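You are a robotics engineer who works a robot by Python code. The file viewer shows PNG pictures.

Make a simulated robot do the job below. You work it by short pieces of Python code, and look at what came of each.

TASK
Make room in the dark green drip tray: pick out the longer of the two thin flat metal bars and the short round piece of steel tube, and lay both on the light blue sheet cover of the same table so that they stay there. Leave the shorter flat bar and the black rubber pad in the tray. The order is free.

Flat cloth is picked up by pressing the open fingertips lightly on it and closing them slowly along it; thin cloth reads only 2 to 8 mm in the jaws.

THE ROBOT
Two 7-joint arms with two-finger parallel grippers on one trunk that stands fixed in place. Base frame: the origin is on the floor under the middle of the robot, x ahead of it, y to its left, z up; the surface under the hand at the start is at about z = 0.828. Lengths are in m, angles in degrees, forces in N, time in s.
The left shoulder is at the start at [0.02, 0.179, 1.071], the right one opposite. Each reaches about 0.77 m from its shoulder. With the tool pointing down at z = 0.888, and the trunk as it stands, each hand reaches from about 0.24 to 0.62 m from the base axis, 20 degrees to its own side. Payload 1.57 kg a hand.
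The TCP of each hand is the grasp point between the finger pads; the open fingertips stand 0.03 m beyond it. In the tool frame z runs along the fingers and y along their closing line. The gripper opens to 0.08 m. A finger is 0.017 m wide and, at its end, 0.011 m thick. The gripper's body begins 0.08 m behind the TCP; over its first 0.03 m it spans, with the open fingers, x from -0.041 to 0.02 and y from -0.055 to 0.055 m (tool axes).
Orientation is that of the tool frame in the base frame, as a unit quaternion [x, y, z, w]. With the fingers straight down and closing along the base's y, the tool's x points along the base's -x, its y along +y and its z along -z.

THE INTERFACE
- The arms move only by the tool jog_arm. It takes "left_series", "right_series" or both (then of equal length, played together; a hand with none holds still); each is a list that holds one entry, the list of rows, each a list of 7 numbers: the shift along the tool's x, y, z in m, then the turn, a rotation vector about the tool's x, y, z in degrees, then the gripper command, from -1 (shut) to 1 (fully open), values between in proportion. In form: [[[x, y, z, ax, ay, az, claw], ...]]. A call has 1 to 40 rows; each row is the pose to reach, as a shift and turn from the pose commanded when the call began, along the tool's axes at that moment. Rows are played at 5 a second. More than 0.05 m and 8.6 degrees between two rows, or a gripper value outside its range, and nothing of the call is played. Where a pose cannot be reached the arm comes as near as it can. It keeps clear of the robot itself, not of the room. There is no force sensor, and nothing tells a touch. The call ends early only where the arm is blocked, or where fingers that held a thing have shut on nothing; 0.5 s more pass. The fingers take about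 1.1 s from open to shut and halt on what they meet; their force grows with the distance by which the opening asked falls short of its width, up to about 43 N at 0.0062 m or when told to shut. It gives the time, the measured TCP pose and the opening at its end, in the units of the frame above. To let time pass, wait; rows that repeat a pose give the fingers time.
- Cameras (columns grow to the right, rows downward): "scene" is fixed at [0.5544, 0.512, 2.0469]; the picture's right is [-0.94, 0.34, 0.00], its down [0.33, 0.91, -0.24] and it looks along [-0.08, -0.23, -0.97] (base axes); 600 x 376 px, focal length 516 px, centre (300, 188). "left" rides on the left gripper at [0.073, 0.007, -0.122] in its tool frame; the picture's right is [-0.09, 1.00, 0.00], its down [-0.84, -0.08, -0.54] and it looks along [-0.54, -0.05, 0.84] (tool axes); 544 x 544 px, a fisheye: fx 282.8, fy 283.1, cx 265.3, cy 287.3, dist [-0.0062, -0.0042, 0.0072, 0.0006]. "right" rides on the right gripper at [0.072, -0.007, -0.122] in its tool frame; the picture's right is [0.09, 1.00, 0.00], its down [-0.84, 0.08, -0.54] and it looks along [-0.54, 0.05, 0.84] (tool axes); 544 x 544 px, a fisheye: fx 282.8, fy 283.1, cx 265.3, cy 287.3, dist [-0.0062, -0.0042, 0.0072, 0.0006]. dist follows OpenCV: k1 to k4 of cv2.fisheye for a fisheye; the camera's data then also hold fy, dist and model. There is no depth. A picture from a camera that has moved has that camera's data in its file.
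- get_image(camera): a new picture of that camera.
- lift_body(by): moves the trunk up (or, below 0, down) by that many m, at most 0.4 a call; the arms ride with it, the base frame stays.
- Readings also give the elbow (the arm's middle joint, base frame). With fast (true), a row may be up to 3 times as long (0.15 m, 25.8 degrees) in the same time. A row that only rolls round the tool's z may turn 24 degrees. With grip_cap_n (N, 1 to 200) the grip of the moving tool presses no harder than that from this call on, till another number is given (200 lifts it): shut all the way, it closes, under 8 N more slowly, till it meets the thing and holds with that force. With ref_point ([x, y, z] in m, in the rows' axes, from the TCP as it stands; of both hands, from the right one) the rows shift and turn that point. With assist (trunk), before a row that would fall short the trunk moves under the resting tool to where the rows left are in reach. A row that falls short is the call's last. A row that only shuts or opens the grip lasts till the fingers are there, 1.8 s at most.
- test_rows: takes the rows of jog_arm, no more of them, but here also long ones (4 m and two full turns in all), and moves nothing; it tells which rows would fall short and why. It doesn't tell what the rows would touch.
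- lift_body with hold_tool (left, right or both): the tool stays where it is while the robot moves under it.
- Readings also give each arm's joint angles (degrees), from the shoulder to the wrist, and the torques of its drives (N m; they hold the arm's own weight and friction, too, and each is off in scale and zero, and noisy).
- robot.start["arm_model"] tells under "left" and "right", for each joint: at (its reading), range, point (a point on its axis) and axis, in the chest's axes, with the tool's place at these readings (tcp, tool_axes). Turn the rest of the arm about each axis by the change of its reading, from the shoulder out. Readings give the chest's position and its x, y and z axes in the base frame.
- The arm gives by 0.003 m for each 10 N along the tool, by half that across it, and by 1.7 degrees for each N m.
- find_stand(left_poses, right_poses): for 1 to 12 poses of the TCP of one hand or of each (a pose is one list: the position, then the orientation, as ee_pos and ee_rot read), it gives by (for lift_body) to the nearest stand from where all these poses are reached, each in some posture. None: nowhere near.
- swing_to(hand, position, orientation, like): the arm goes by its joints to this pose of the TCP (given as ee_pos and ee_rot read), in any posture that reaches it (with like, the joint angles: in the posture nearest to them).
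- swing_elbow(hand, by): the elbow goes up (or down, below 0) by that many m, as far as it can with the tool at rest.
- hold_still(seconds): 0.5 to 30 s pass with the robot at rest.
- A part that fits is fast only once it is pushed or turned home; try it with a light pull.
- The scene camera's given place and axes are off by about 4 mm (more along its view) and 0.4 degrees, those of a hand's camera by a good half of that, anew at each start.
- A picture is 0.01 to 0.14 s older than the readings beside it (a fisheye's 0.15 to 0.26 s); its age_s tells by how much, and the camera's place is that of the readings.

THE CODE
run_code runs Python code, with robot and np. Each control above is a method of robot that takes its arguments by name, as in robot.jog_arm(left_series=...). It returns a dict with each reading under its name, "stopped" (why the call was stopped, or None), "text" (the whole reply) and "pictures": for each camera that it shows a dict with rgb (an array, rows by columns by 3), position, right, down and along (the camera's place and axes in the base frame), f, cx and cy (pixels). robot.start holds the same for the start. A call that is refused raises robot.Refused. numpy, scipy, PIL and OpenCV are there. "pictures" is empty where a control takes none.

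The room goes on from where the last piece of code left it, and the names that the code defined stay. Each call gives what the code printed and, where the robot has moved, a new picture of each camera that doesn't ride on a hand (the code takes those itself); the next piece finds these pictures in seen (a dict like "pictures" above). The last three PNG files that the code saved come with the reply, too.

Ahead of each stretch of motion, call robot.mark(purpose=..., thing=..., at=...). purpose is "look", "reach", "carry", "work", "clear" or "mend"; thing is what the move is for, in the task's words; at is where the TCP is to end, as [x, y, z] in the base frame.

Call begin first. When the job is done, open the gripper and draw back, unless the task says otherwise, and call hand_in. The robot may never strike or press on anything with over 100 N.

Request:
begin()

```text
The code runs in /workdir/runs/start0.
clock: 0.0
left_ee_pos: [0.3055, 0.3324, 1.2242]
left_ee_rot: [0.0, 1.0, 0.0, 0.001]
left_opening: 0.0803
left_joint angles: [-6.4, 140.8, 28.2, 72.1, 137.9, -115.2, 9.9]
left_joint torques: [5.66, 6.9, 4.06, -3.17, -0.02, 0.04, 0.05]
left_elbow: [0.0711, 0.3505, 1.301]
right_ee_pos: [0.3969, 0.0529, 1.1861]
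right_ee_rot: [0.0, 1.0, 0.0, 0.001]
right_opening: 0.0803
right_joint angles: [133.6, -7.4, -98.7, 37.2, -51.0, 115.2, -129.9]
right_joint torques: [10.42, 3.7, 1.42, -2.74, 0.1, -0.08, -0.04]
right_elbow: [0.2293, -0.1164, 1.2629]
trunk travel left (down, up): [-0.125, 0.445]
chest position: [0.0003, -0.0002, 1.0714]
chest axes: [[1.0, 0.0004, 0.0], [-0.0004, 1.0, 0.0], [0.0, 0.0, 1.0]]
at 0 s; pictures: scene
```

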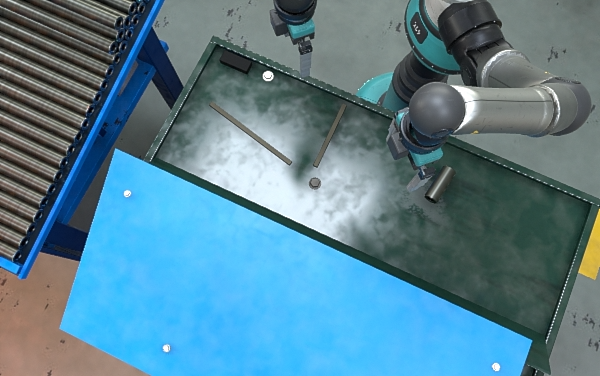

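```python
from PIL import Image
import cv2
print(robot.start.keys())
print(robot.start['text'])
print(robot.start['arm_model'])
S=robot.start['pictures']['scene']
print({k:v for k,v in S.items() if k!='rgb'})
Image.fromarray(S['rgb']).resize((1800,1128),Image.LANCZOS).save('s.png')
L=robot.get_image(camera='left')['pictures']['left']
Rr=robot.get_image(camera='right')['pictures']['right']
print({k:v for k,v in L.items() if k!='rgb'})
print({k:v for k,v in Rr.items() if k!='rgb'})
Image.fromarray(L['rgb']).resize((1088,1088),Image.LANCZOS).save('l.png')
Image.fromarray(Rr['rgb']).resize((1088,1088),Image.LANCZOS).save('r.png')
```

```text
dict_keys(['stopped', 'text', 'clock', 'left_ee_pos', 'left_ee_rot', 'left_opening', 'left_joint angles', 'left_joint torques', 'left_elbow', 'right_ee_pos', 'right_ee_rot', 'right_opening', 'right_joint angles', 'right_joint torques', 'right_elbow', 'trunk travel left (down, up)', 'chest position', 'chest axes', 'pictures', 'arm_model'])
clock: 0.0
left_ee_pos: [0.3055, 0.3324, 1.2242]
left_ee_rot: [0.0, 1.0, 0.0, 0.001]
left_opening: 0.0803
left_joint angles: [-6.4, 140.8, 28.2, 72.1, 137.9, -115.2, 9.9]
left_joint torques: [5.66, 6.9, 4.06, -3.17, -0.02, 0.04, 0.05]
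left_elbow: [0.0711, 0.3505, 1.301]
right_ee_pos: [0.3969, 0.0529, 1.1861]
right_ee_rot: [0.0, 1.0, 0.0, 0.001]
right_opening: 0.0803
right_joint angles: [133.6, -7.4, -98.7, 37.2, -51.0, 115.2, -129.9]
right_joint torques: [10.42, 3.7, 1.42, -2.74, 0.1, -0.08, -0.04]
right_elbow: [0.2293, -0.1164, 1.2629]
trunk travel left (down, up): [-0.125, 0.445]
chest position: [0.0003, -0.0002, 1.0714]
chest axes: [[1.0, 0.0004, 0.0], [-0.0004, 1.0, 0.0], [0.0, 0.0, 1.0]]
{'left': {'at': [-6.37, 140.77, 28.15, 72.12, 137.91, -115.17, 9.86], 'range': [[-66.0, 170.0], [-23.0, 147.0], [-147.0, 147.0], [2.0, 144.0], [-164.0, 164.0], [-115.0, 115.0], [-172.0, 172.0]], 'point': [[0.02, 0.1132, 0.0], [0.02, 0.1792, 0.0], [0.0275, 0.2345, 0.0673], [0.0708, 0.3531, 0.2298], [0.1419, 0.3601, 0.2854], [0.3049, 0.332, 0.3632], [0.3049, 0.332, 0.3082]], 'axis': [[0.0, -1.0, 0.0], [0.9938, 0.0, -0.1109], [-0.0859, -0.6325, -0.7698], [0.407, 0.683, -0.6065], [-0.8918, 0.1536, -0.4255], [-0.1698, -0.9855, 0.0], [-0.0003, 0.0, 1.0]], 'slides': [False, False, False, False, False, False, False], 'tcp': [0.3049, 0.332, 0.1532], 'tool_axes': [[-1.0, -0.0015, -0.0003], [-0.0015, 1.0, 0.0], [0.0003, 0.0, -1.0]]}, 'right': {'at': [133.63, -7.35, -98.68, 37.16, -50.98, 115.16, -129.87], 'range': [[-66.0, 170.0], [-23.0, 147.0], [-147.0, 147.0], [2.0, 144.0], [-164.0, 164.0], [-115.0, 115.0], [-172.0, 172.0]], 'point': [[0.02, -0.1132, 0.0], [0.02, -0.1792, 0.0], [0.0827, -0.168, 0.0598], [0.2294, -0.1142, 0.1937], [0.2913, -0.0744, 0.2465], [0.3972, 0.0525, 0.3245], [0.3973, 0.0525, 0.2695]], 'axis': [[0.0, -1.0, 0.0], [0.6899, 0.0, -0.7239], [0.7179, 0.128, 0.6843], [-0.696, 0.1496, 0.7023], [0.5797, 0.6943, 0.4266], [-0.7674, 0.6411, -0.0006], [0.0015, 0.0008, -1.0]], 'slides': [False, False, False, False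, False, False, False], 'tcp': [0.3975, 0.0527, 0.1145], 'tool_axes': [[-1.0, 0.0001, -0.0015], [0.0001, 1.0, 0.0008], [0.0015, 0.0008, -1.0]]}}
{'position': array([0.5544, 0.512 , 2.0469]), 'right': array([-0.9396,  0.3424,  0.    ]), 'down': array([ 0.3323,  0.912 , -0.2405]), 'along': array([-0.0823, -0.226 , -0.9706]), 'f': 516.5, 'cx': 300.0, 'cy': 188.0, 'age_s': 0.138}
{'position': array([0.2327, 0.3403, 1.346 ]), 'right': array([9.000e-02, 9.959e-01, 1.000e-04]), 'down': array([ 0.8359, -0.0756,  0.5436]), 'along': array([ 0.5414, -0.0488, -0.8393]), 'f': 282.8, 'cx': 265.3, 'cy': 287.3, 'fy': 283.1, 'dist': array([-0.0062, -0.0042,  0.0072,  0.0006]), 'model': 'fisheye', 'age_s': 0.199}
{'position': array([0.3258, 0.0466, 1.307 ]), 'right': array([-9.300e-02,  9.956e-01,  4.000e-04]), 'down': array([0.836 , 0.0779, 0.5433]), 'along': array([ 0.541 ,  0.0508, -0.8395]), 'f': 282.8, 'cx': 265.3, 'cy': 287.3, 'fy': 283.1, 'dist': array([-0.0062, -0.0042,  0.0072,  0.0006]), 'model': 'fisheye', 'age_s': 0.255}
at 0 s; pictures: s.png, l.png, r.png
```

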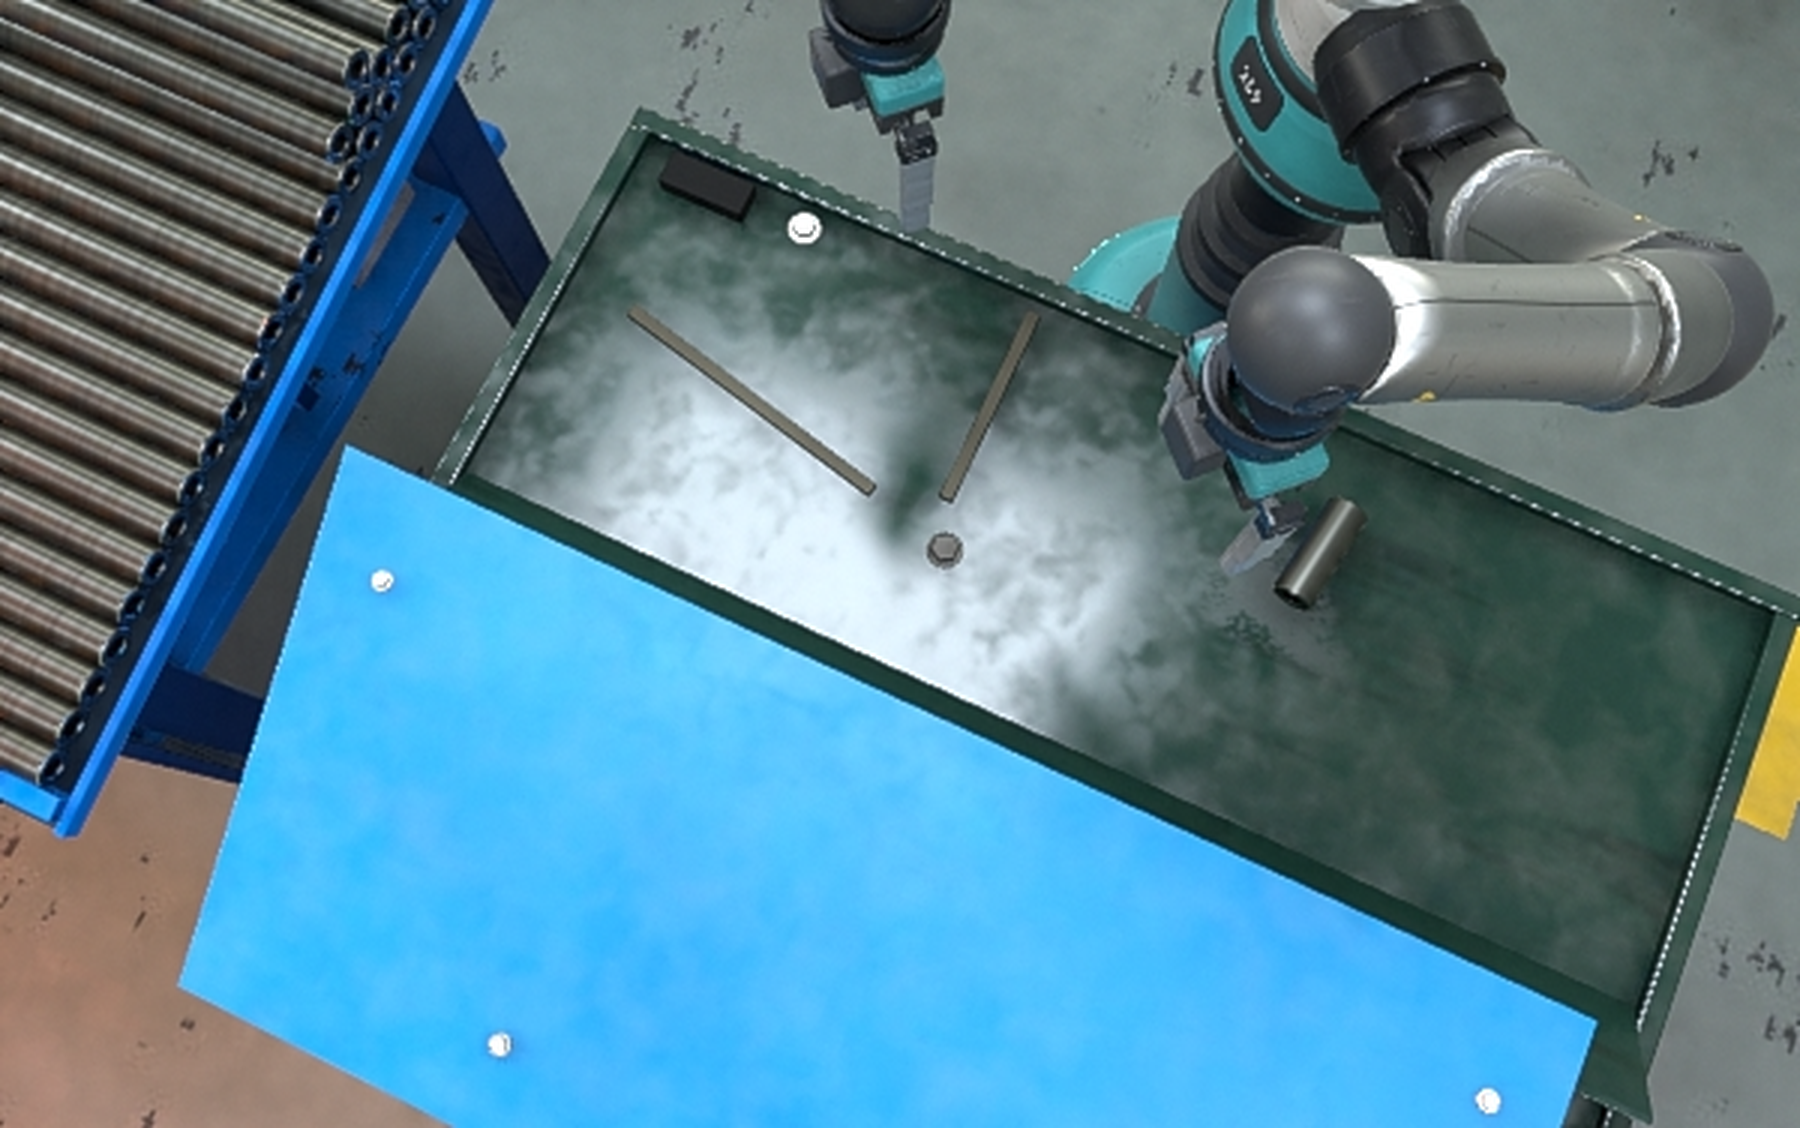

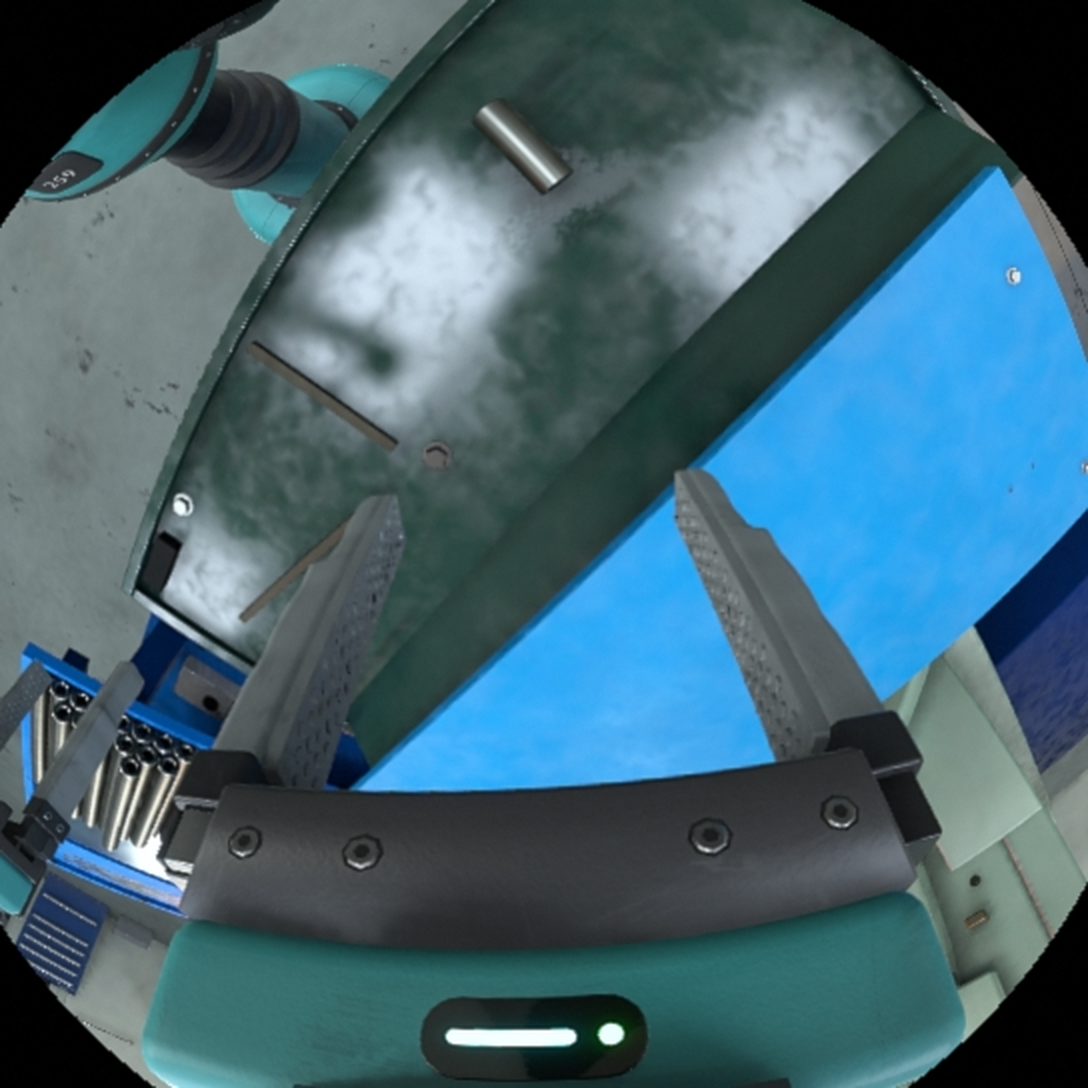

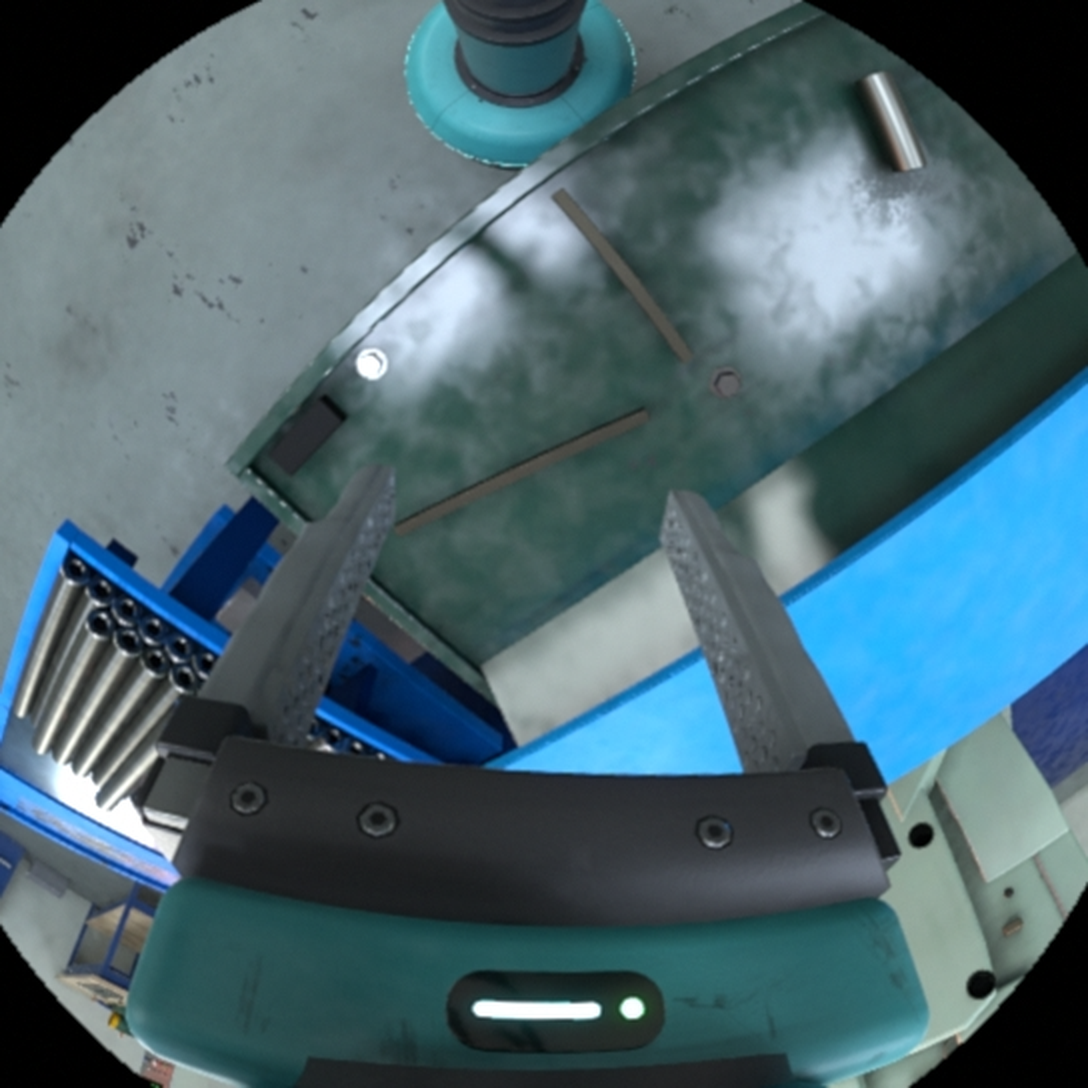

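```python
from scipy.spatial.transform import Rotation as Rot
np.set_printoptions(precision=4,suppress=True)
def ray(C,u,v):
    if C.get('model')=='fisheye':
        K=np.array([[C['f'],0,C['cx']],[0,C['fy'],C['cy']],[0,0,1.]])
        x=(u-C['cx'])/C['f'];y=(v-C['cy'])/C['fy']
        td=np.hypot(x,y);t=td;k=C['dist']
        for i in range(30):
            t=td/(1+k[0]*t**2+k[1]*t**4+k[2]*t**6+k[3]*t**8)
        s=np.sin(t)/max(td,1e-9)
        d=np.array([x*s,y*s,np.cos(t)])
    else:
        d=np.array([(u-C['cx'])/C['f'],(v-C['cy'])/C['f'],1])
    w=d[0]*C['right']+d[1]*C['down']+d[2]*C['along']
    return np.array(C['position']),w/np.linalg.norm(w)
def proj(C,P):
    d=np.array(P)-C['position'];x,y,z=d@C['right'],d@C['down'],d@C['along']
    if C.get('model')=='fisheye':
        r=np.hypot(x,y);t=np.arctan2(r,z);k=C['dist']
        td=t*(1+k[0]*t**2+k[1]*t**4+k[2]*t**6+k[3]*t**8)
        return np.array([C['cx']+C['f']*td*x/r,C['cy']+C['fy']*td*y/r])
    return np.array([C['cx']+C['f']*x/z,C['cy']+C['f']*y/z])
def onz(C,u,v,z):
    o,d=ray(C,u,v);return o+d*(z-o[2])/d[2]
def tri(obs):
    A=np.zeros((3,3));b=np.zeros(3);rs=[ray(*o) for o in obs]
    for o,d in rs:
        M=np.eye(3)-np.outer(d,d);A+=M;b+=M@o
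    P=np.linalg.solve(A,b)
    return P,np.array([np.linalg.norm(np.cross(P-o,d)) for o,d in rs])
def crop(C,u0,v0,u1,v1,s,name=None,grid=10,gain=1.0):
    im=Image.fromarray(np.clip(C['rgb'][v0:v1,u0:u1]*gain,0,255).astype(np.uint8)).resize(((u1-u0)*s,(v1-v0)*s),Image.BICUBIC)
    a=np.array(im)
    for u in range((u0//grid+1)*grid,u1,grid):
        x=int((u-u0+.5)*s);cv2.line(a,(x,0),(x,8),(255,255,0),1);cv2.putText(a,str(u),(x-12,20),0,.4,(255,255,0),1)
    for v in range((v0//grid+1)*grid,v1,grid):
        y=int((v-v0+.5)*s);cv2.line(a,(0,y),(8,y),(255,255,0),1);cv2.putText(a,str(v),(10,y+4),0,.4,(255,255,0),1)
    if name: Image.fromarray(a).save(name)
    return a
s=lambda u,v:(S,(u+.5)/3-.5,(v+.5)/3-.5)
l=lambda u,v:(L,(u+.5)/2-.5,(v+.5)/2-.5)
r=lambda u,v:(Rr,(u+.5)/2-.5,(v+.5)/2-.5)
F={'bolt dark':[s(944,549),l(436,455),r(726,381)],
'bolt white':[s(804,227),l(182,504),r(371,363)],
'long A':[s(632,311),l(242,619),r(397,530)],
'long B':[s(873,490),r(646,413)],
'short A':[s(1034,315),l(252,346),r(558,193)],
'short B':[s(946,499),l(396,446),r(687,360)],
'tube A':[s(1350,508),l(487,112),r(874,79)],
'tube B':[s(1293,596),l(557,181),r(911,166)],
'cover bolt1':[s(1488,1100),l(1013,275)],
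'cover corner':[s(1597,1022),l(998,167)],
'tray corner':[s(640,110),l(124,590),r(226,465)],
}
for k,o in F.items(): print(k,*tri(o))
crop(S,400,150,470,220,14,'a.png');crop(L,225,40,295,110,14,'b.png');crop(Rr,410,25,480,95,14,'c.png')
```

```text
bolt dark [0.4154 0.2288 0.831 ] [0.0015 0.0029 0.0017]
bolt white [ 0.4288 -0.0788  0.8346] [0.0017 0.0017 0.002 ]
long A [ 0.5899 -0.0549  0.8379] [0.0024 0.0027 0.0031]
long B [0.4528 0.1608 0.832 ] [0.0019 0.0019]
short A [0.2749 0.0645 0.8334] [0.0025 0.0027 0.0013]
short B [0.4009 0.1901 0.8319] [0.0031 0.0035 0.0023]
tube A [0.1021 0.3141 0.8499] [0.0042 0.003  0.0017]
tube B [0.1709 0.3646 0.8475] [0.0023 0.0031 0.0012]
cover bolt1 [0.2226 0.7362 0.9666] [0.0001 0.0001]
cover corner [0.1329 0.7164 0.9635] [0.0011 0.0011]
tray corner [ 0.5263 -0.2248  0.8472] [0.0016 0.0035 0.0037]
at 0 s; pictures: a.png, b.png, c.png
```

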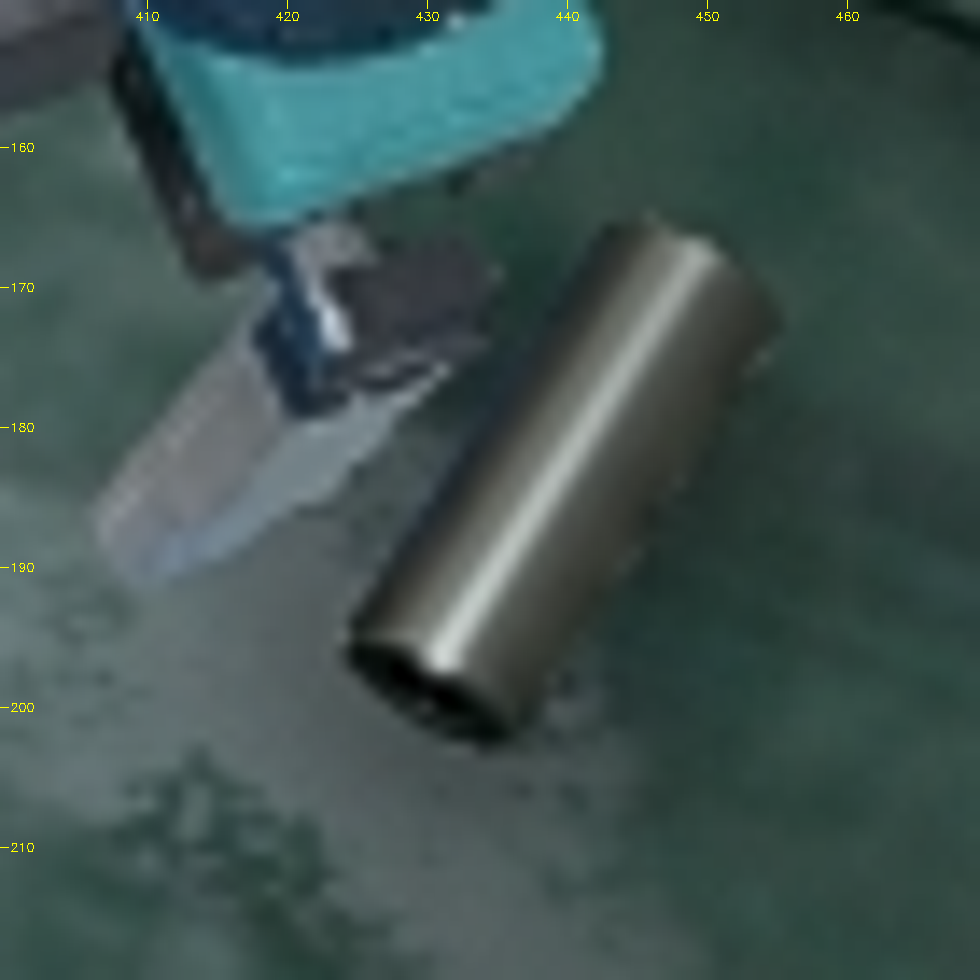

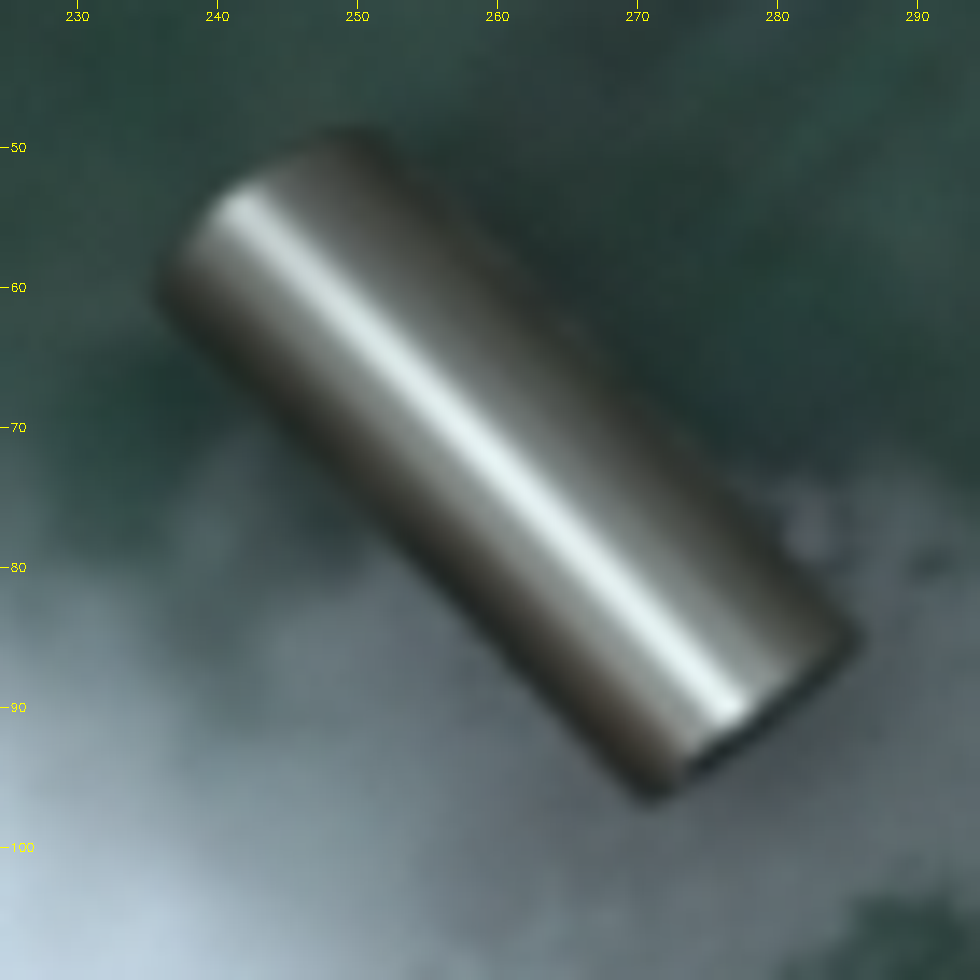

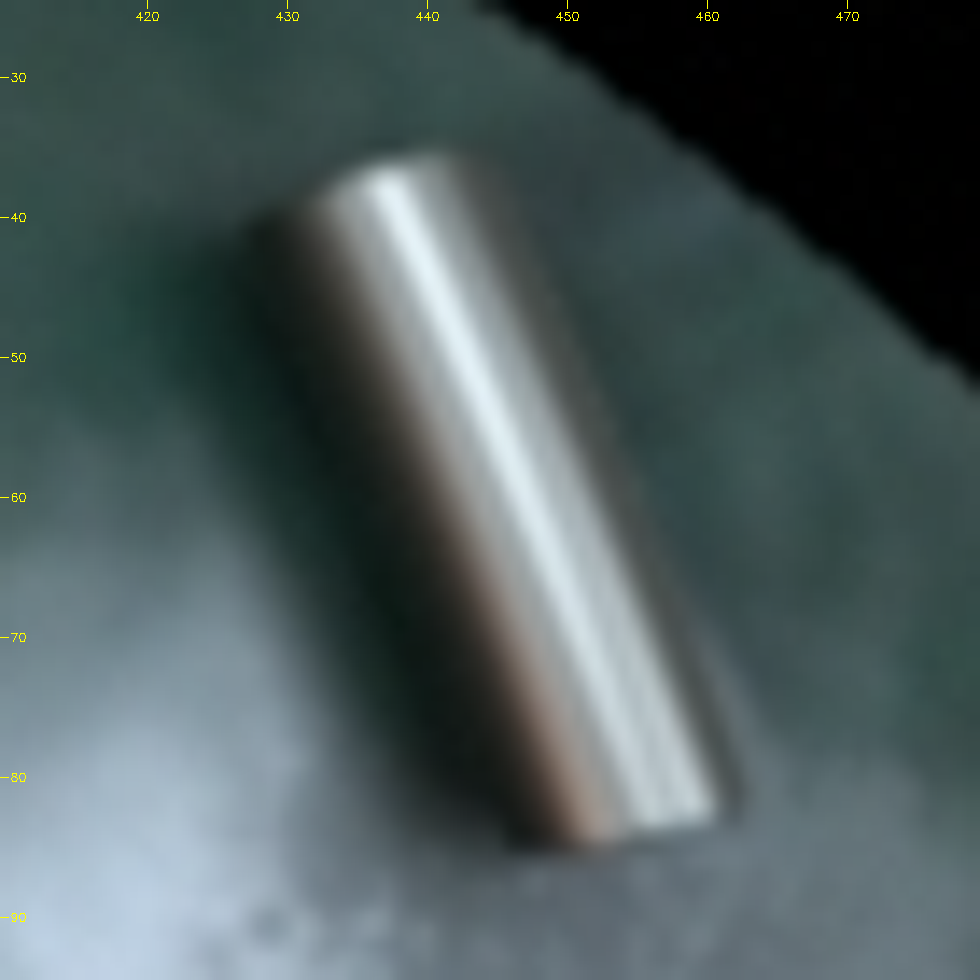

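```python
crop(S,200,95,305,175,10,'a.png');crop(Rr,190,190,335,280,8,'b.png',gain=1.6);crop(L,110,160,230,320,7,'c.png',gain=1.4)
# cover mask
def blue(C):
    a=C['rgb'].astype(float);return a
for C,cols in ((S,[130,200,300,400,500]),(L,[200,250,300,370,420,470]),(Rr,[260,300,340,410,460,520])):
    for u in cols:
        col=C['rgb'][:,u].astype(int)
        idx=np.where((col[:,2]>215)&(col[:,2]-col[:,0]>90))[0]
        if len(idx):
            v=idx[0];print(u,v,[tuple(c) for c in col[v-9:v+3].tolist()])
```

```text
130 52 [(27, 41, 55), (24, 39, 54), (24, 39, 55), (22, 39, 57), (20, 40, 63), (15, 41, 72), (7, 45, 86), (8, 61, 114), (18, 89, 155), (51, 140, 220), (42, 145, 237), (34, 147, 247)]
200 188 [(26, 53, 48), (35, 66, 59), (35, 69, 61), (33, 67, 59), (33, 67, 61), (33, 68, 64), (27, 68, 70), (17, 74, 90), (73, 155, 189), (110, 212, 255), (96, 206, 255), (92, 202, 253)]
300 234 [(24, 50, 45), (30, 59, 53), (30, 60, 54), (29, 60, 54), (31, 62, 56), (30, 62, 57), (24, 60, 62), (8, 56, 72), (51, 121, 155), (121, 212, 255), (103, 204, 254), (100, 203, 254)]
400 114 [(32, 67, 76), (31, 65, 74), (34, 67, 76), (31, 59, 67), (44, 64, 72), (133, 146, 156), (121, 135, 146), (109, 140, 150), (123, 184, 192), (140, 225, 232), (136, 230, 237), (124, 216, 224)]
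500 326 [(31, 59, 51), (30, 59, 50), (30, 59, 50), (31, 61, 51), (32, 62, 52), (31, 60, 53), (25, 59, 58), (10, 60, 75), (29, 107, 147), (84, 189, 249), (65, 184, 253), (58, 181, 253)]
200 376 [(32, 56, 55), (28, 56, 60), (25, 61, 73), (25, 73, 97), (30, 91, 128), (29, 102, 151), (26, 108, 164), (35, 124, 186), (53, 148, 214), (72, 170, 238), (81, 180, 250), (81, 181, 252)]
250 330 [(49, 69, 71), (43, 69, 78), (37, 75, 95), (31, 82, 113), (21, 86, 127), (17, 94, 142), (11, 98, 151), (17, 111, 170), (32, 135, 201), (46, 159, 229), (48, 168, 241), (46, 170, 245)]
300 283 [(36, 61, 68), (34, 68, 85), (29, 77, 104), (25, 87, 124), (16, 90, 134), (9, 89, 138), (16, 100, 152), (28, 116, 174), (48, 141, 204), (64, 163, 229), (69, 171, 240), (72, 175, 246)]
370 215 [(13, 49, 62), (18, 67, 93), (19, 83, 119), (16, 91, 134), (13, 95, 142), (10, 94, 144), (10, 97, 150), (18, 108, 166), (31, 127, 190), (50, 152, 220), (58, 166, 237), (55, 165, 238)]
420 166 [(24, 65, 87), (26, 79, 110), (23, 84, 122), (18, 85, 127), (15, 86, 132), (14, 90, 139), (16, 96, 149), (27, 113, 172), (56, 148, 213), (67, 164, 232), (69, 167, 237), (71, 168, 239)]
470 114 [(19, 56, 70), (24, 73, 100), (24, 87, 124), (21, 95, 139), (13, 95, 144), (11, 98, 150), (11, 101, 157), (14, 107, 166), (39, 136, 199), (63, 164, 232), (70, 173, 244), (69, 172, 245)]
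260 379 [(148, 158, 158), (141, 156, 163), (118, 145, 166), (75, 125, 163), (40, 114, 166), (23, 115, 176), (15, 116, 180), (18, 123, 190), (32, 141, 211), (47, 159, 232), (65, 179, 250), (75, 190, 255)]
300 357 [(155, 164, 165), (152, 163, 167), (138, 157, 170), (102, 138, 167), (59, 119, 164), (30, 112, 167), (16, 112, 172), (14, 116, 180), (23, 124, 192), (44, 146, 217), (63, 168, 239), (77, 185, 254)]
340 335 [(159, 172, 177), (145, 168, 183), (112, 151, 182), (62, 123, 169), (26, 108, 164), (16, 112, 172), (17, 118, 181), (20, 122, 189), (26, 131, 201), (43, 152, 225), (60, 175, 248), (69, 190, 255)]
410 292 [(110, 134, 150), (79, 119, 149), (43, 103, 147), (21, 98, 151), (11, 98, 156), (11, 101, 162), (17, 108, 172), (24, 117, 183), (29, 127, 197), (48, 155, 227), (63, 178, 252), (62, 184, 255)]
460 258 [(20, 77, 114), (19, 91, 138), (16, 97, 150), (10, 96, 151), (8, 97, 154), (14, 105, 164), (18, 109, 173), (18, 114, 182), (39, 141, 214), (61, 172, 247), (65, 183, 255), (64, 185, 255)]
520 211 [(19, 63, 92), (20, 81, 119), (17, 90, 134), (12, 92, 138), (9, 94, 141), (9, 97, 148), (14, 104, 160), (20, 112, 174), (29, 126, 194), (52, 155, 228), (66, 175, 251), (62, 178, 254)]
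at 0 s; pictures: a.png, b.png, c.png
```

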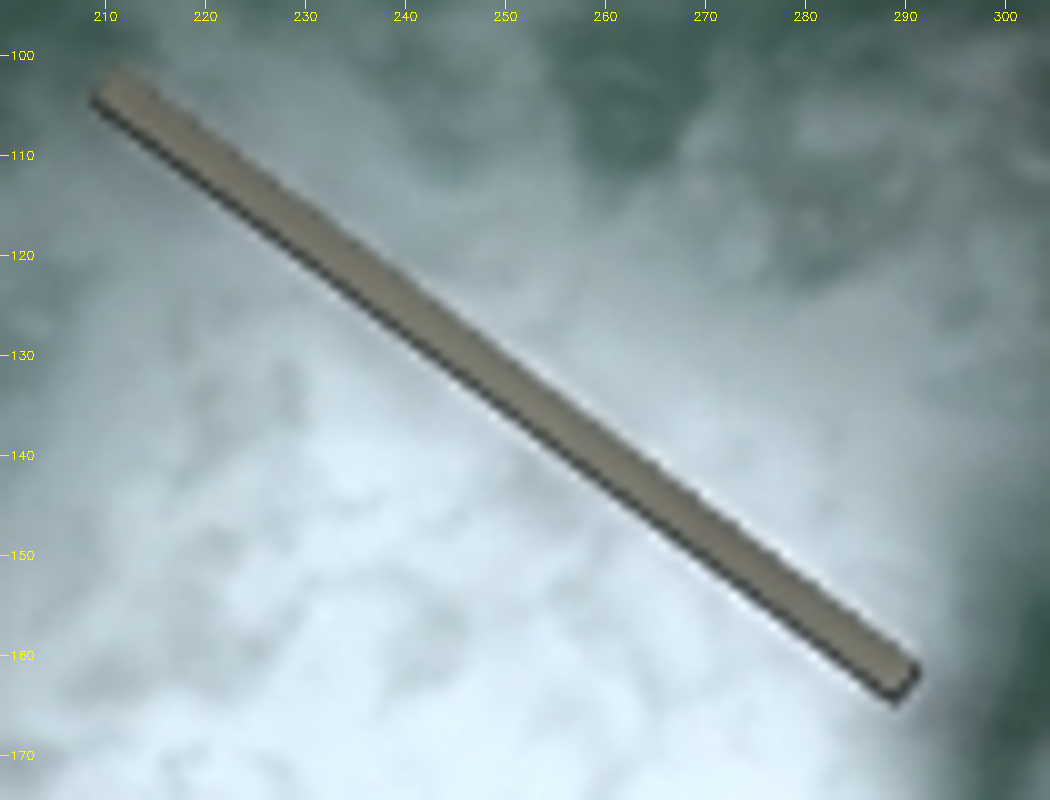

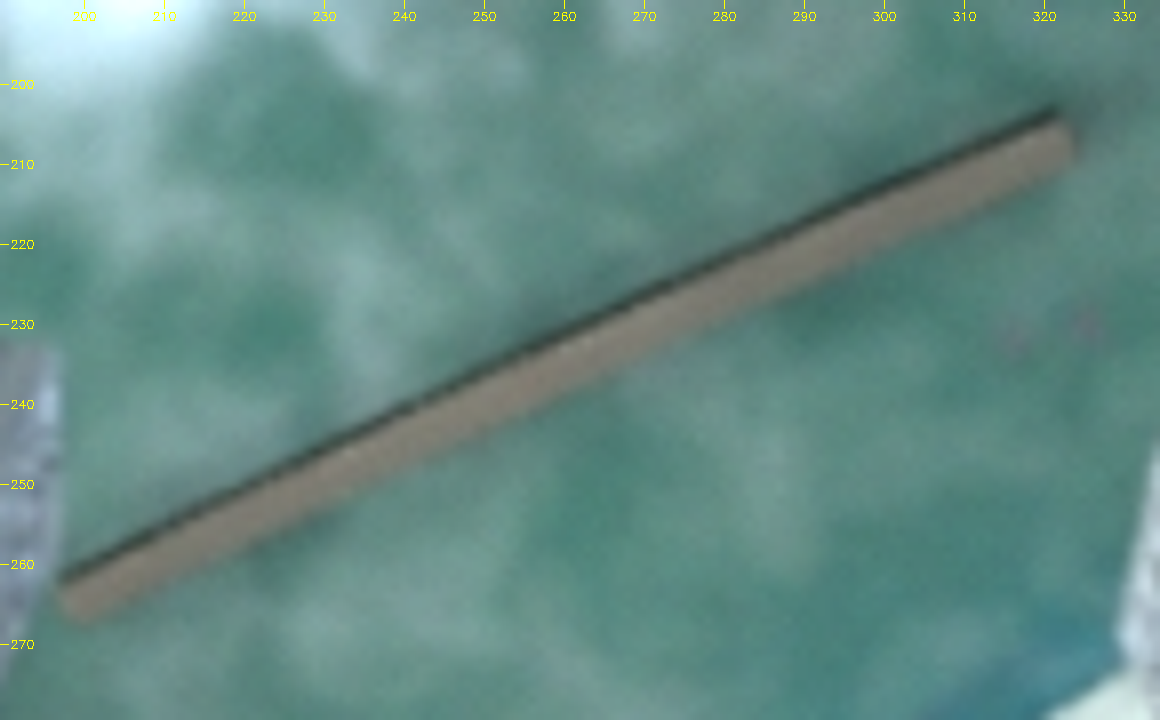

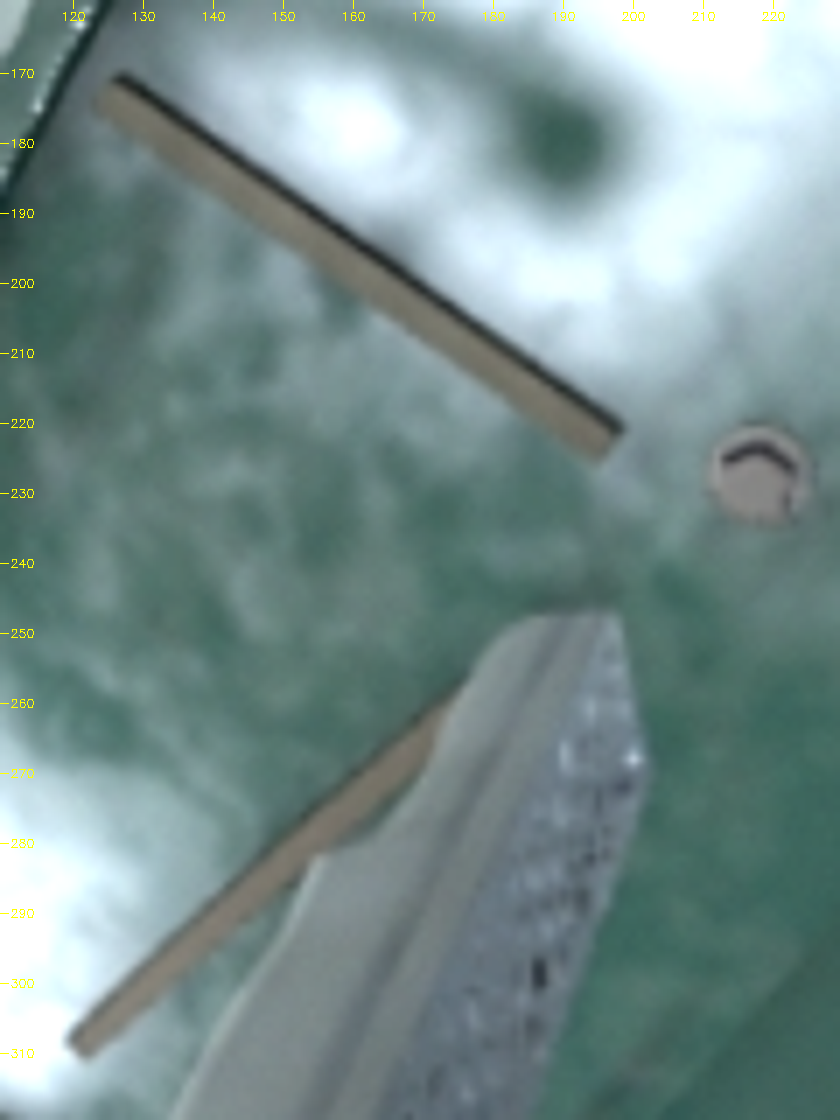

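```python
eS=[(130,51.2),(200,187.0),(300,233.2),(500,325.2)]
eL=[(200,374.8),(250,329.1),(300,281.9),(370,214.2),(420,164.6),(470,113.1)]
eR=[(260,378.7),(300,356.4),(340,335.0),(410,291.9),(460,257.1),(520,210.8)]
for z in (0.95,0.96,0.97):
    print('z',z)
    P=np.array([onz(S,*p,z) for p in eS]);d=P[-1]-P[0];d/=np.linalg.norm(d);n=np.array([d[1],-d[0],0])
    print(d,n,np.degrees(np.arctan2(n[1],n[0])))
    for C,e in ((S,eS),(L,eL),(Rr,eR)):
        print([ (round(onz(C,*p,z)@d,3),round(onz(C,*p,z)@n,4)) for p in e])
z=0.96
for k,o in dict(c1=s(346,445),c2=s(179,986),c2b=s(450,1127),c3=s(1597,1022),c3b=s(1561,1127),b1=s(382,580),b2=s(499,1044),b3=s(1488,1100),lb3=l(1013,275),lb4=l(1086,467),lc3=l(998,167),lc3b=l(1087,355),lback1=l(1087,510),lback2=l(975,622),lback3=l(890,697),rback1=r(1087,644),rback2=r(1010,706),rback3=r(890,783)).items():
    p=onz(*o,z);print(k,p,round(p@d,4),round(p@n,4))
print('tray')
for k,o in dict(f1=s(466,480),f2=s(1640,1025),f3=s(655,137),f4=s(1775,615),lf=l(925,105),rf=r(482,668),rf2=r(790,460)).items():
    p=onz(*o,.828);print(k,p,round(p@d,4),round(p@n,4))
print('bar')
for C,pts in ((S,[(210.3,102.2),(290,162.5),(211.8,100.4),(208.8,103.9)]),(Rr,[(198.3,265),(323.2,206.6),(322,204),(324.3,209.3),(321.3,202.3)])):
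    print([onz(C,*p,.834) for p in pts])
print('tube')
for C,pts in ((S,[(443.5,165.5),(455.3,172.5),(424.3,195.5),(436.5,202.5)]),(L,[(235.3,60.3),(251,48.7),(270.5,97.3),(286.3,85)])):
    q=np.array([onz(C,*p,.845) for p in pts]);print(q,q.mean(0),np.linalg.norm(q[0]-q[1]),np.linalg.norm(q[2]-q[3]));a=q[2]+q[3]-q[0]-q[1];print(np.linalg.norm(a)/2,np.degrees(np.arctan2(a[1],a[0])))
```

```text
z 0.95
[-0.5372  0.8435 -0.    ] [0.8435 0.5372 0.    ] 32.493417448313764
[(np.float64(-0.548), np.float64(0.5074)), (np.float64(-0.207), np.float64(0.6584)), (np.float64(0.029), np.float64(0.6061)), (np.float64(0.471), np.float64(0.5074))]
[(np.float64(-0.252), np.float64(0.677)), (np.float64(-0.074), np.float64(0.6381)), (np.float64(0.057), np.float64(0.6089)), (np.float64(0.212), np.float64(0.5747)), (np.float64(0.324), np.float64(0.5504)), (np.float64(0.454), np.float64(0.5214))]
[(np.float64(-0.349), np.float64(0.6933)), (np.float64(-0.253), np.float64(0.6694)), (np.float64(-0.17), np.float64(0.6539)), (np.float64(-0.03), np.float64(0.6242)), (np.float64(0.077), np.float64(0.6008)), (np.float64(0.23), np.float64(0.5675))]
z 0.96
[-0.5372  0.8435  0.    ] [0.8435 0.5372 0.    ] 32.493417448313764
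[(np.float64(-0.542), np.float64(0.5095)), (np.float64(-0.203), np.float64(0.6592)), (np.float64(0.03), np.float64(0.6074)), (np.float64(0.468), np.float64(0.5095))]
[(np.float64(-0.241), np.float64(0.6695)), (np.float64(-0.068), np.float64(0.6316)), (np.float64(0.06), np.float64(0.6031)), (np.float64(0.211), np.float64(0.5698)), (np.float64(0.32), np.float64(0.5461)), (np.float64(0.447), np.float64(0.5178))]
[(np.float64(-0.343), np.float64(0.6823)), (np.float64(-0.25), np.float64(0.6591)), (np.float64(-0.169), np.float64(0.644)), (np.float64(-0.033), np.float64(0.6151)), (np.float64(0.071), np.float64(0.5924)), (np.float64(0.22), np.float64(0.56))]
z 0.97
[-0.5372  0.8435  0.    ] [0.8435 0.5372 0.    ] 32.493417448313764
[(np.float64(-0.536), np.float64(0.5117)), (np.float64(-0.2), np.float64(0.66)), (np.float64(0.031), np.float64(0.6086)), (np.float64(0.465), np.float64(0.5117))]
[(np.float64(-0.231), np.float64(0.6619)), (np.float64(-0.062), np.float64(0.625)), (np.float64(0.063), np.float64(0.5973)), (np.float64(0.21), np.float64(0.5648)), (np.float64(0.316), np.float64(0.5418)), (np.float64(0.439), np.float64(0.5142))]
[(np.float64(-0.337), np.float64(0.6713)), (np.float64(-0.247), np.float64(0.6487)), (np.float64(-0.168), np.float64(0.6341)), (np.float64(-0.036), np.float64(0.6061)), (np.float64(0.065), np.float64(0.584)), (np.float64(0.209), np.float64(0.5525))]
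c1 [0.8153 0.0333 0.96  ] -0.4099 0.7056
c2 [1.0221 0.3675 0.96  ] -0.2391 1.0595
c2b [0.8747 0.5173 0.96  ] -0.0336 1.0156
c3 [0.1304 0.7173 0.96  ] 0.535 0.4953
c3b [0.1825 0.7695 0.96  ] 0.551 0.5673
b1 [0.8176 0.1413 0.96  ] -0.3201 0.7655
b2 [0.8292 0.4778 0.96  ] -0.0425 0.9561
b3 [0.2207 0.7375 0.96  ] 0.5035 0.5823
lb3 [0.2223 0.7431 0.96  ] 0.5073 0.5867
lb4 [0.3983 0.9196 0.96  ] 0.5616 0.83
lc3 [0.1332 0.7192 0.96  ] 0.5351 0.4987
lc3b [0.2792 0.8723 0.96  ] 0.5857 0.7041
lback1 [0.4511 0.9504 0.96  ] 0.5593 0.8911
lback2 [0.5889 0.8081 0.96  ] 0.3652 0.9308
lback3 [0.6863 0.7164 0.96  ] 0.2355 0.9637
rback1 [0.5882 0.7915 0.96  ] 0.3516 0.9213
rback2 [0.6903 0.693  0.96  ] 0.2137 0.9546
rback3 [0.8216 0.5535 0.96  ] 0.0255 0.9903
tray
f1 [0.7622 0.0382 0.828 ] -0.3773 0.6634
f2 [0.0493 0.7554 0.828 ] 0.6106 0.4474
f3 [ 0.5208 -0.2055  0.828 ] -0.4532 0.3289
f4 [-0.1951  0.5077  0.828 ] 0.533 0.1082
lf [0.0545 0.7448 0.828 ] 0.5989 0.4461
rf [0.7656 0.0314 0.828 ] -0.3848 0.6626
rf2 [0.4796 0.3123 0.828 ] 0.0057 0.5722
bar
[array([ 0.5879, -0.0575,  0.834 ]), array([0.4525, 0.1607, 0.834 ]), array([ 0.5828, -0.0609,  0.834 ]), array([ 0.5928, -0.0544,  0.834 ])]
[array([ 0.5915, -0.0586,  0.834 ]), array([0.4545, 0.1602, 0.834 ]), array([0.45  , 0.1573, 0.834 ]), array([0.4591, 0.163 , 0.834 ]), array([0.4471, 0.1555, 0.834 ])]
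tube
[[0.1065 0.2984 0.845 ]
 [0.0868 0.3243 0.845 ]
 [0.1798 0.3512 0.845 ]
 [0.1593 0.3768 0.845 ]] [0.1331 0.3377 0.845 ] 0.03251014668821963 0.032863959755690265
0.08990472790727277 35.81384119448827
[[0.11   0.302  0.845 ]
 [0.0915 0.3297 0.845 ]
 [0.1842 0.3534 0.845 ]
 [0.1638 0.3814 0.845 ]] [0.1374 0.3416 0.845 ] 0.03324461791495009 0.034623672620726346
0.08954976457999693 35.12338355243101
at 0 s; pictures: none, as the robot has not moved
```

```python
nv=np.array([0.7066,0.7076,0]);dv=np.array([-0.7076,0.7066,0]);Z=np.array([0,0,1.])
def nd(n,d,z): return n*nv+d*dv+z*Z
R0=Rot.from_quat([0,1,0,0])
def ori(yaw,pitch=0,roll=0): return Rot.from_euler('z',yaw,degrees=True)*R0*Rot.from_euler('yx',[pitch,roll],degrees=True)
def pose(p,R): return [float(x) for x in list(p)+list(R.as_quat())]
tube=np.array([0.136,0.340,0.865]);bar=np.array([0.522,0.051,0.859])
P={'tube':pose(tube,ori(35.5)),'tube up':pose(tube+[0,0,.08],ori(35.5)),'tube place':pose(nd(.675,.21,.997),ori(45)),'tube place up':pose(nd(.675,.21,1.06),ori(45)),
'bar':pose(bar,ori(-58)),'bar up':pose(bar+[0,0,.19],ori(-58)),'bar place':pose(nd(.665,0.0,.99),ori(-45)),'bar place up':pose(nd(.665,0,1.05),ori(-45)),
'bar2':pose(bar,ori(122)),'bar2 place':pose(nd(.665,0.0,.99),ori(135))}
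for k,p in P.items():
    print(k,'L:',robot.find_stand(left_poses=[p])['text'],'| R:',robot.find_stand(right_poses=[p])['text'])
print(robot.find_stand(left_poses=list(P.values())[:8])['text'])
```

```text
tube L: by: 0.2 | R: by: None
tube up L: by: -0.1 | R: by: None
tube place L: by: None | R: by: None
tube place up L: by: None | R: by: None
bar L: by: 0.0 | R: by: None
bar up L: by: 0.2 | R: by: None
bar place L: by: None | R: by: None
bar place up L: by: None | R: by: None
bar2 L: by: 0.0 | R: by: None
bar2 place L: by: None | R: by: None
by: None
at 0 s; pictures: scene
```

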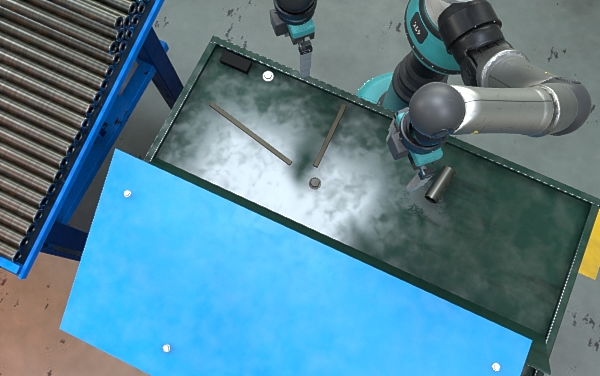

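```python
from scipy.optimize import least_squares
AM=robot.start['arm_model']
def fk(side,q,h=1.0714,allp=False):
    M=AM[side];R=np.eye(3);t=np.zeros(3);pts=[]
    for i in range(7):
        p=np.array(M['point'][i]);a=np.array(M['axis'][i]);a=a/np.linalg.norm(a)
        pts.append(R@p+t+[0,0,h])
        Ri=Rot.from_rotvec(a*np.radians(q[i]-M['at'][i])).as_matrix()
        t=R@(p-Ri@p)+t;R=R@Ri
    P=R@np.array(M['tcp'])+t+[0,0,h];Rt=R@np.array(M['tool_axes']).T
    return (P,Rt,np.array(pts)) if allp else (P,Rt)
M=AM['left'];pp=np.array(M['point'])
print(np.linalg.norm(pp[3]-pp[1]),np.linalg.norm(pp[5]-pp[3]),np.linalg.norm(pp[5]-M['tcp']))
for e in (2,10,20,30,40,130,144):
    q=np.array(M['at']);q[3]=e;x=fk('left',q,allp=True)[2];print(e,np.linalg.norm(x[5]-x[1]))
def ik(side,p,R,h,q0,w=1e-5):
    rg=np.array(AM[side]['range']);Rm=R.as_matrix()
    def f(q):
        P,Rt=fk(side,q,h)
        return np.r_[P-p,0.2*Rot.from_matrix(Rt@Rm.T).as_rotvec(),w*(q-q0)]
    s_=least_squares(f,np.clip(q0,rg[:,0]+.01,rg[:,1]-.01),bounds=(rg[:,0],rg[:,1]))
    return s_.x,np.linalg.norm(s_.fun[:6])
print(ori(0,20).apply([0,0,1]),ori(0,0,20).apply([0,0,1]))
for n in (.63,.645,.66,.68,.70):
    for t in (0,10,20,30):
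        print(n,t,'tube',robot.find_stand(left_poses=[pose(nd(n,.2,.997),ori(45,-t))])['text'],'bar along n',robot.find_stand(left_poses=[pose(nd(n,.05,.99),ori(45,-t))])['text'],'bar roll',robot.find_stand(left_poses=[pose(nd(n,.05,.99),ori(-45,0,-t))])['text'])
for t in (0,10,20,30): print(t,robot.find_stand(left_poses=[pose(tube,ori(35.5,-t))])['text'])
```

```text
0.29262585326659024 0.2702657580974697 0.21000000000000002
2 0.5609348395312242
10 0.5628391756263631
20 0.5613698014917925
30 0.5556348925418049
40 0.5456783096413415
130 0.28871752303640025
144 0.22791612720087923
[-0.342   0.     -0.9397] [ 0.     -0.342  -0.9397]
0.63 0 tube by: 0.1 bar along n by: 0.1 bar roll by: 0.1
0.63 10 tube by: 0.1 bar along n by: 0.1 bar roll by: 0.1
0.63 20 tube by: 0.0 bar along n by: 0.0 bar roll by: 0.0
0.63 30 tube by: 0.0 bar along n by: 0.0 bar roll by: 0.0
0.645 0 tube by: 0.1 bar along n by: 0.1 bar roll by: 0.1
0.645 10 tube by: 0.1 bar along n by: 0.1 bar roll by: 0.1
0.645 20 tube by: 0.1 bar along n by: 0.0 bar roll by: 0.0
0.645 30 tube by: 0.0 bar along n by: 0.0 bar roll by: 0.0
0.66 0 tube by: 0.1 bar along n by: 0.1 bar roll by: 0.1
0.66 10 tube by: 0.1 bar along n by: 0.1 bar roll by: 0.1
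0.66 20 tube by: 0.1 bar along n by: 0.1 bar roll by: 0.1
0.66 30 tube by: 0.0 bar along n by: 0.0 bar roll by: 0.0
0.68 0 tube by: None bar along n by: None bar roll by: None
0.68 10 tube by: 0.1 bar along n by: 0.1 bar roll by: 0.1
0.68 20 tube by: 0.1 bar along n by: 0.1 bar roll by: 0.1
0.68 30 tube by: 0.1 bar along n by: 0.0 bar roll by: 0.0
0.7 0 tube by: None bar along n by: None bar roll by: None
0.7 10 tube by: 0.1 bar along n by: 0.1 bar roll by: 0.1
0.7 20 tube by: 0.1 bar along n by: 0.1 bar roll by: 0.1
0.7 30 tube by: 0.1 bar along n by: 0.1 bar roll by: 0.1
0 by: 0.2
10 by: 0.2
20 by: 0.2
30 by: 0.2
at 0 s; pictures: scene
```

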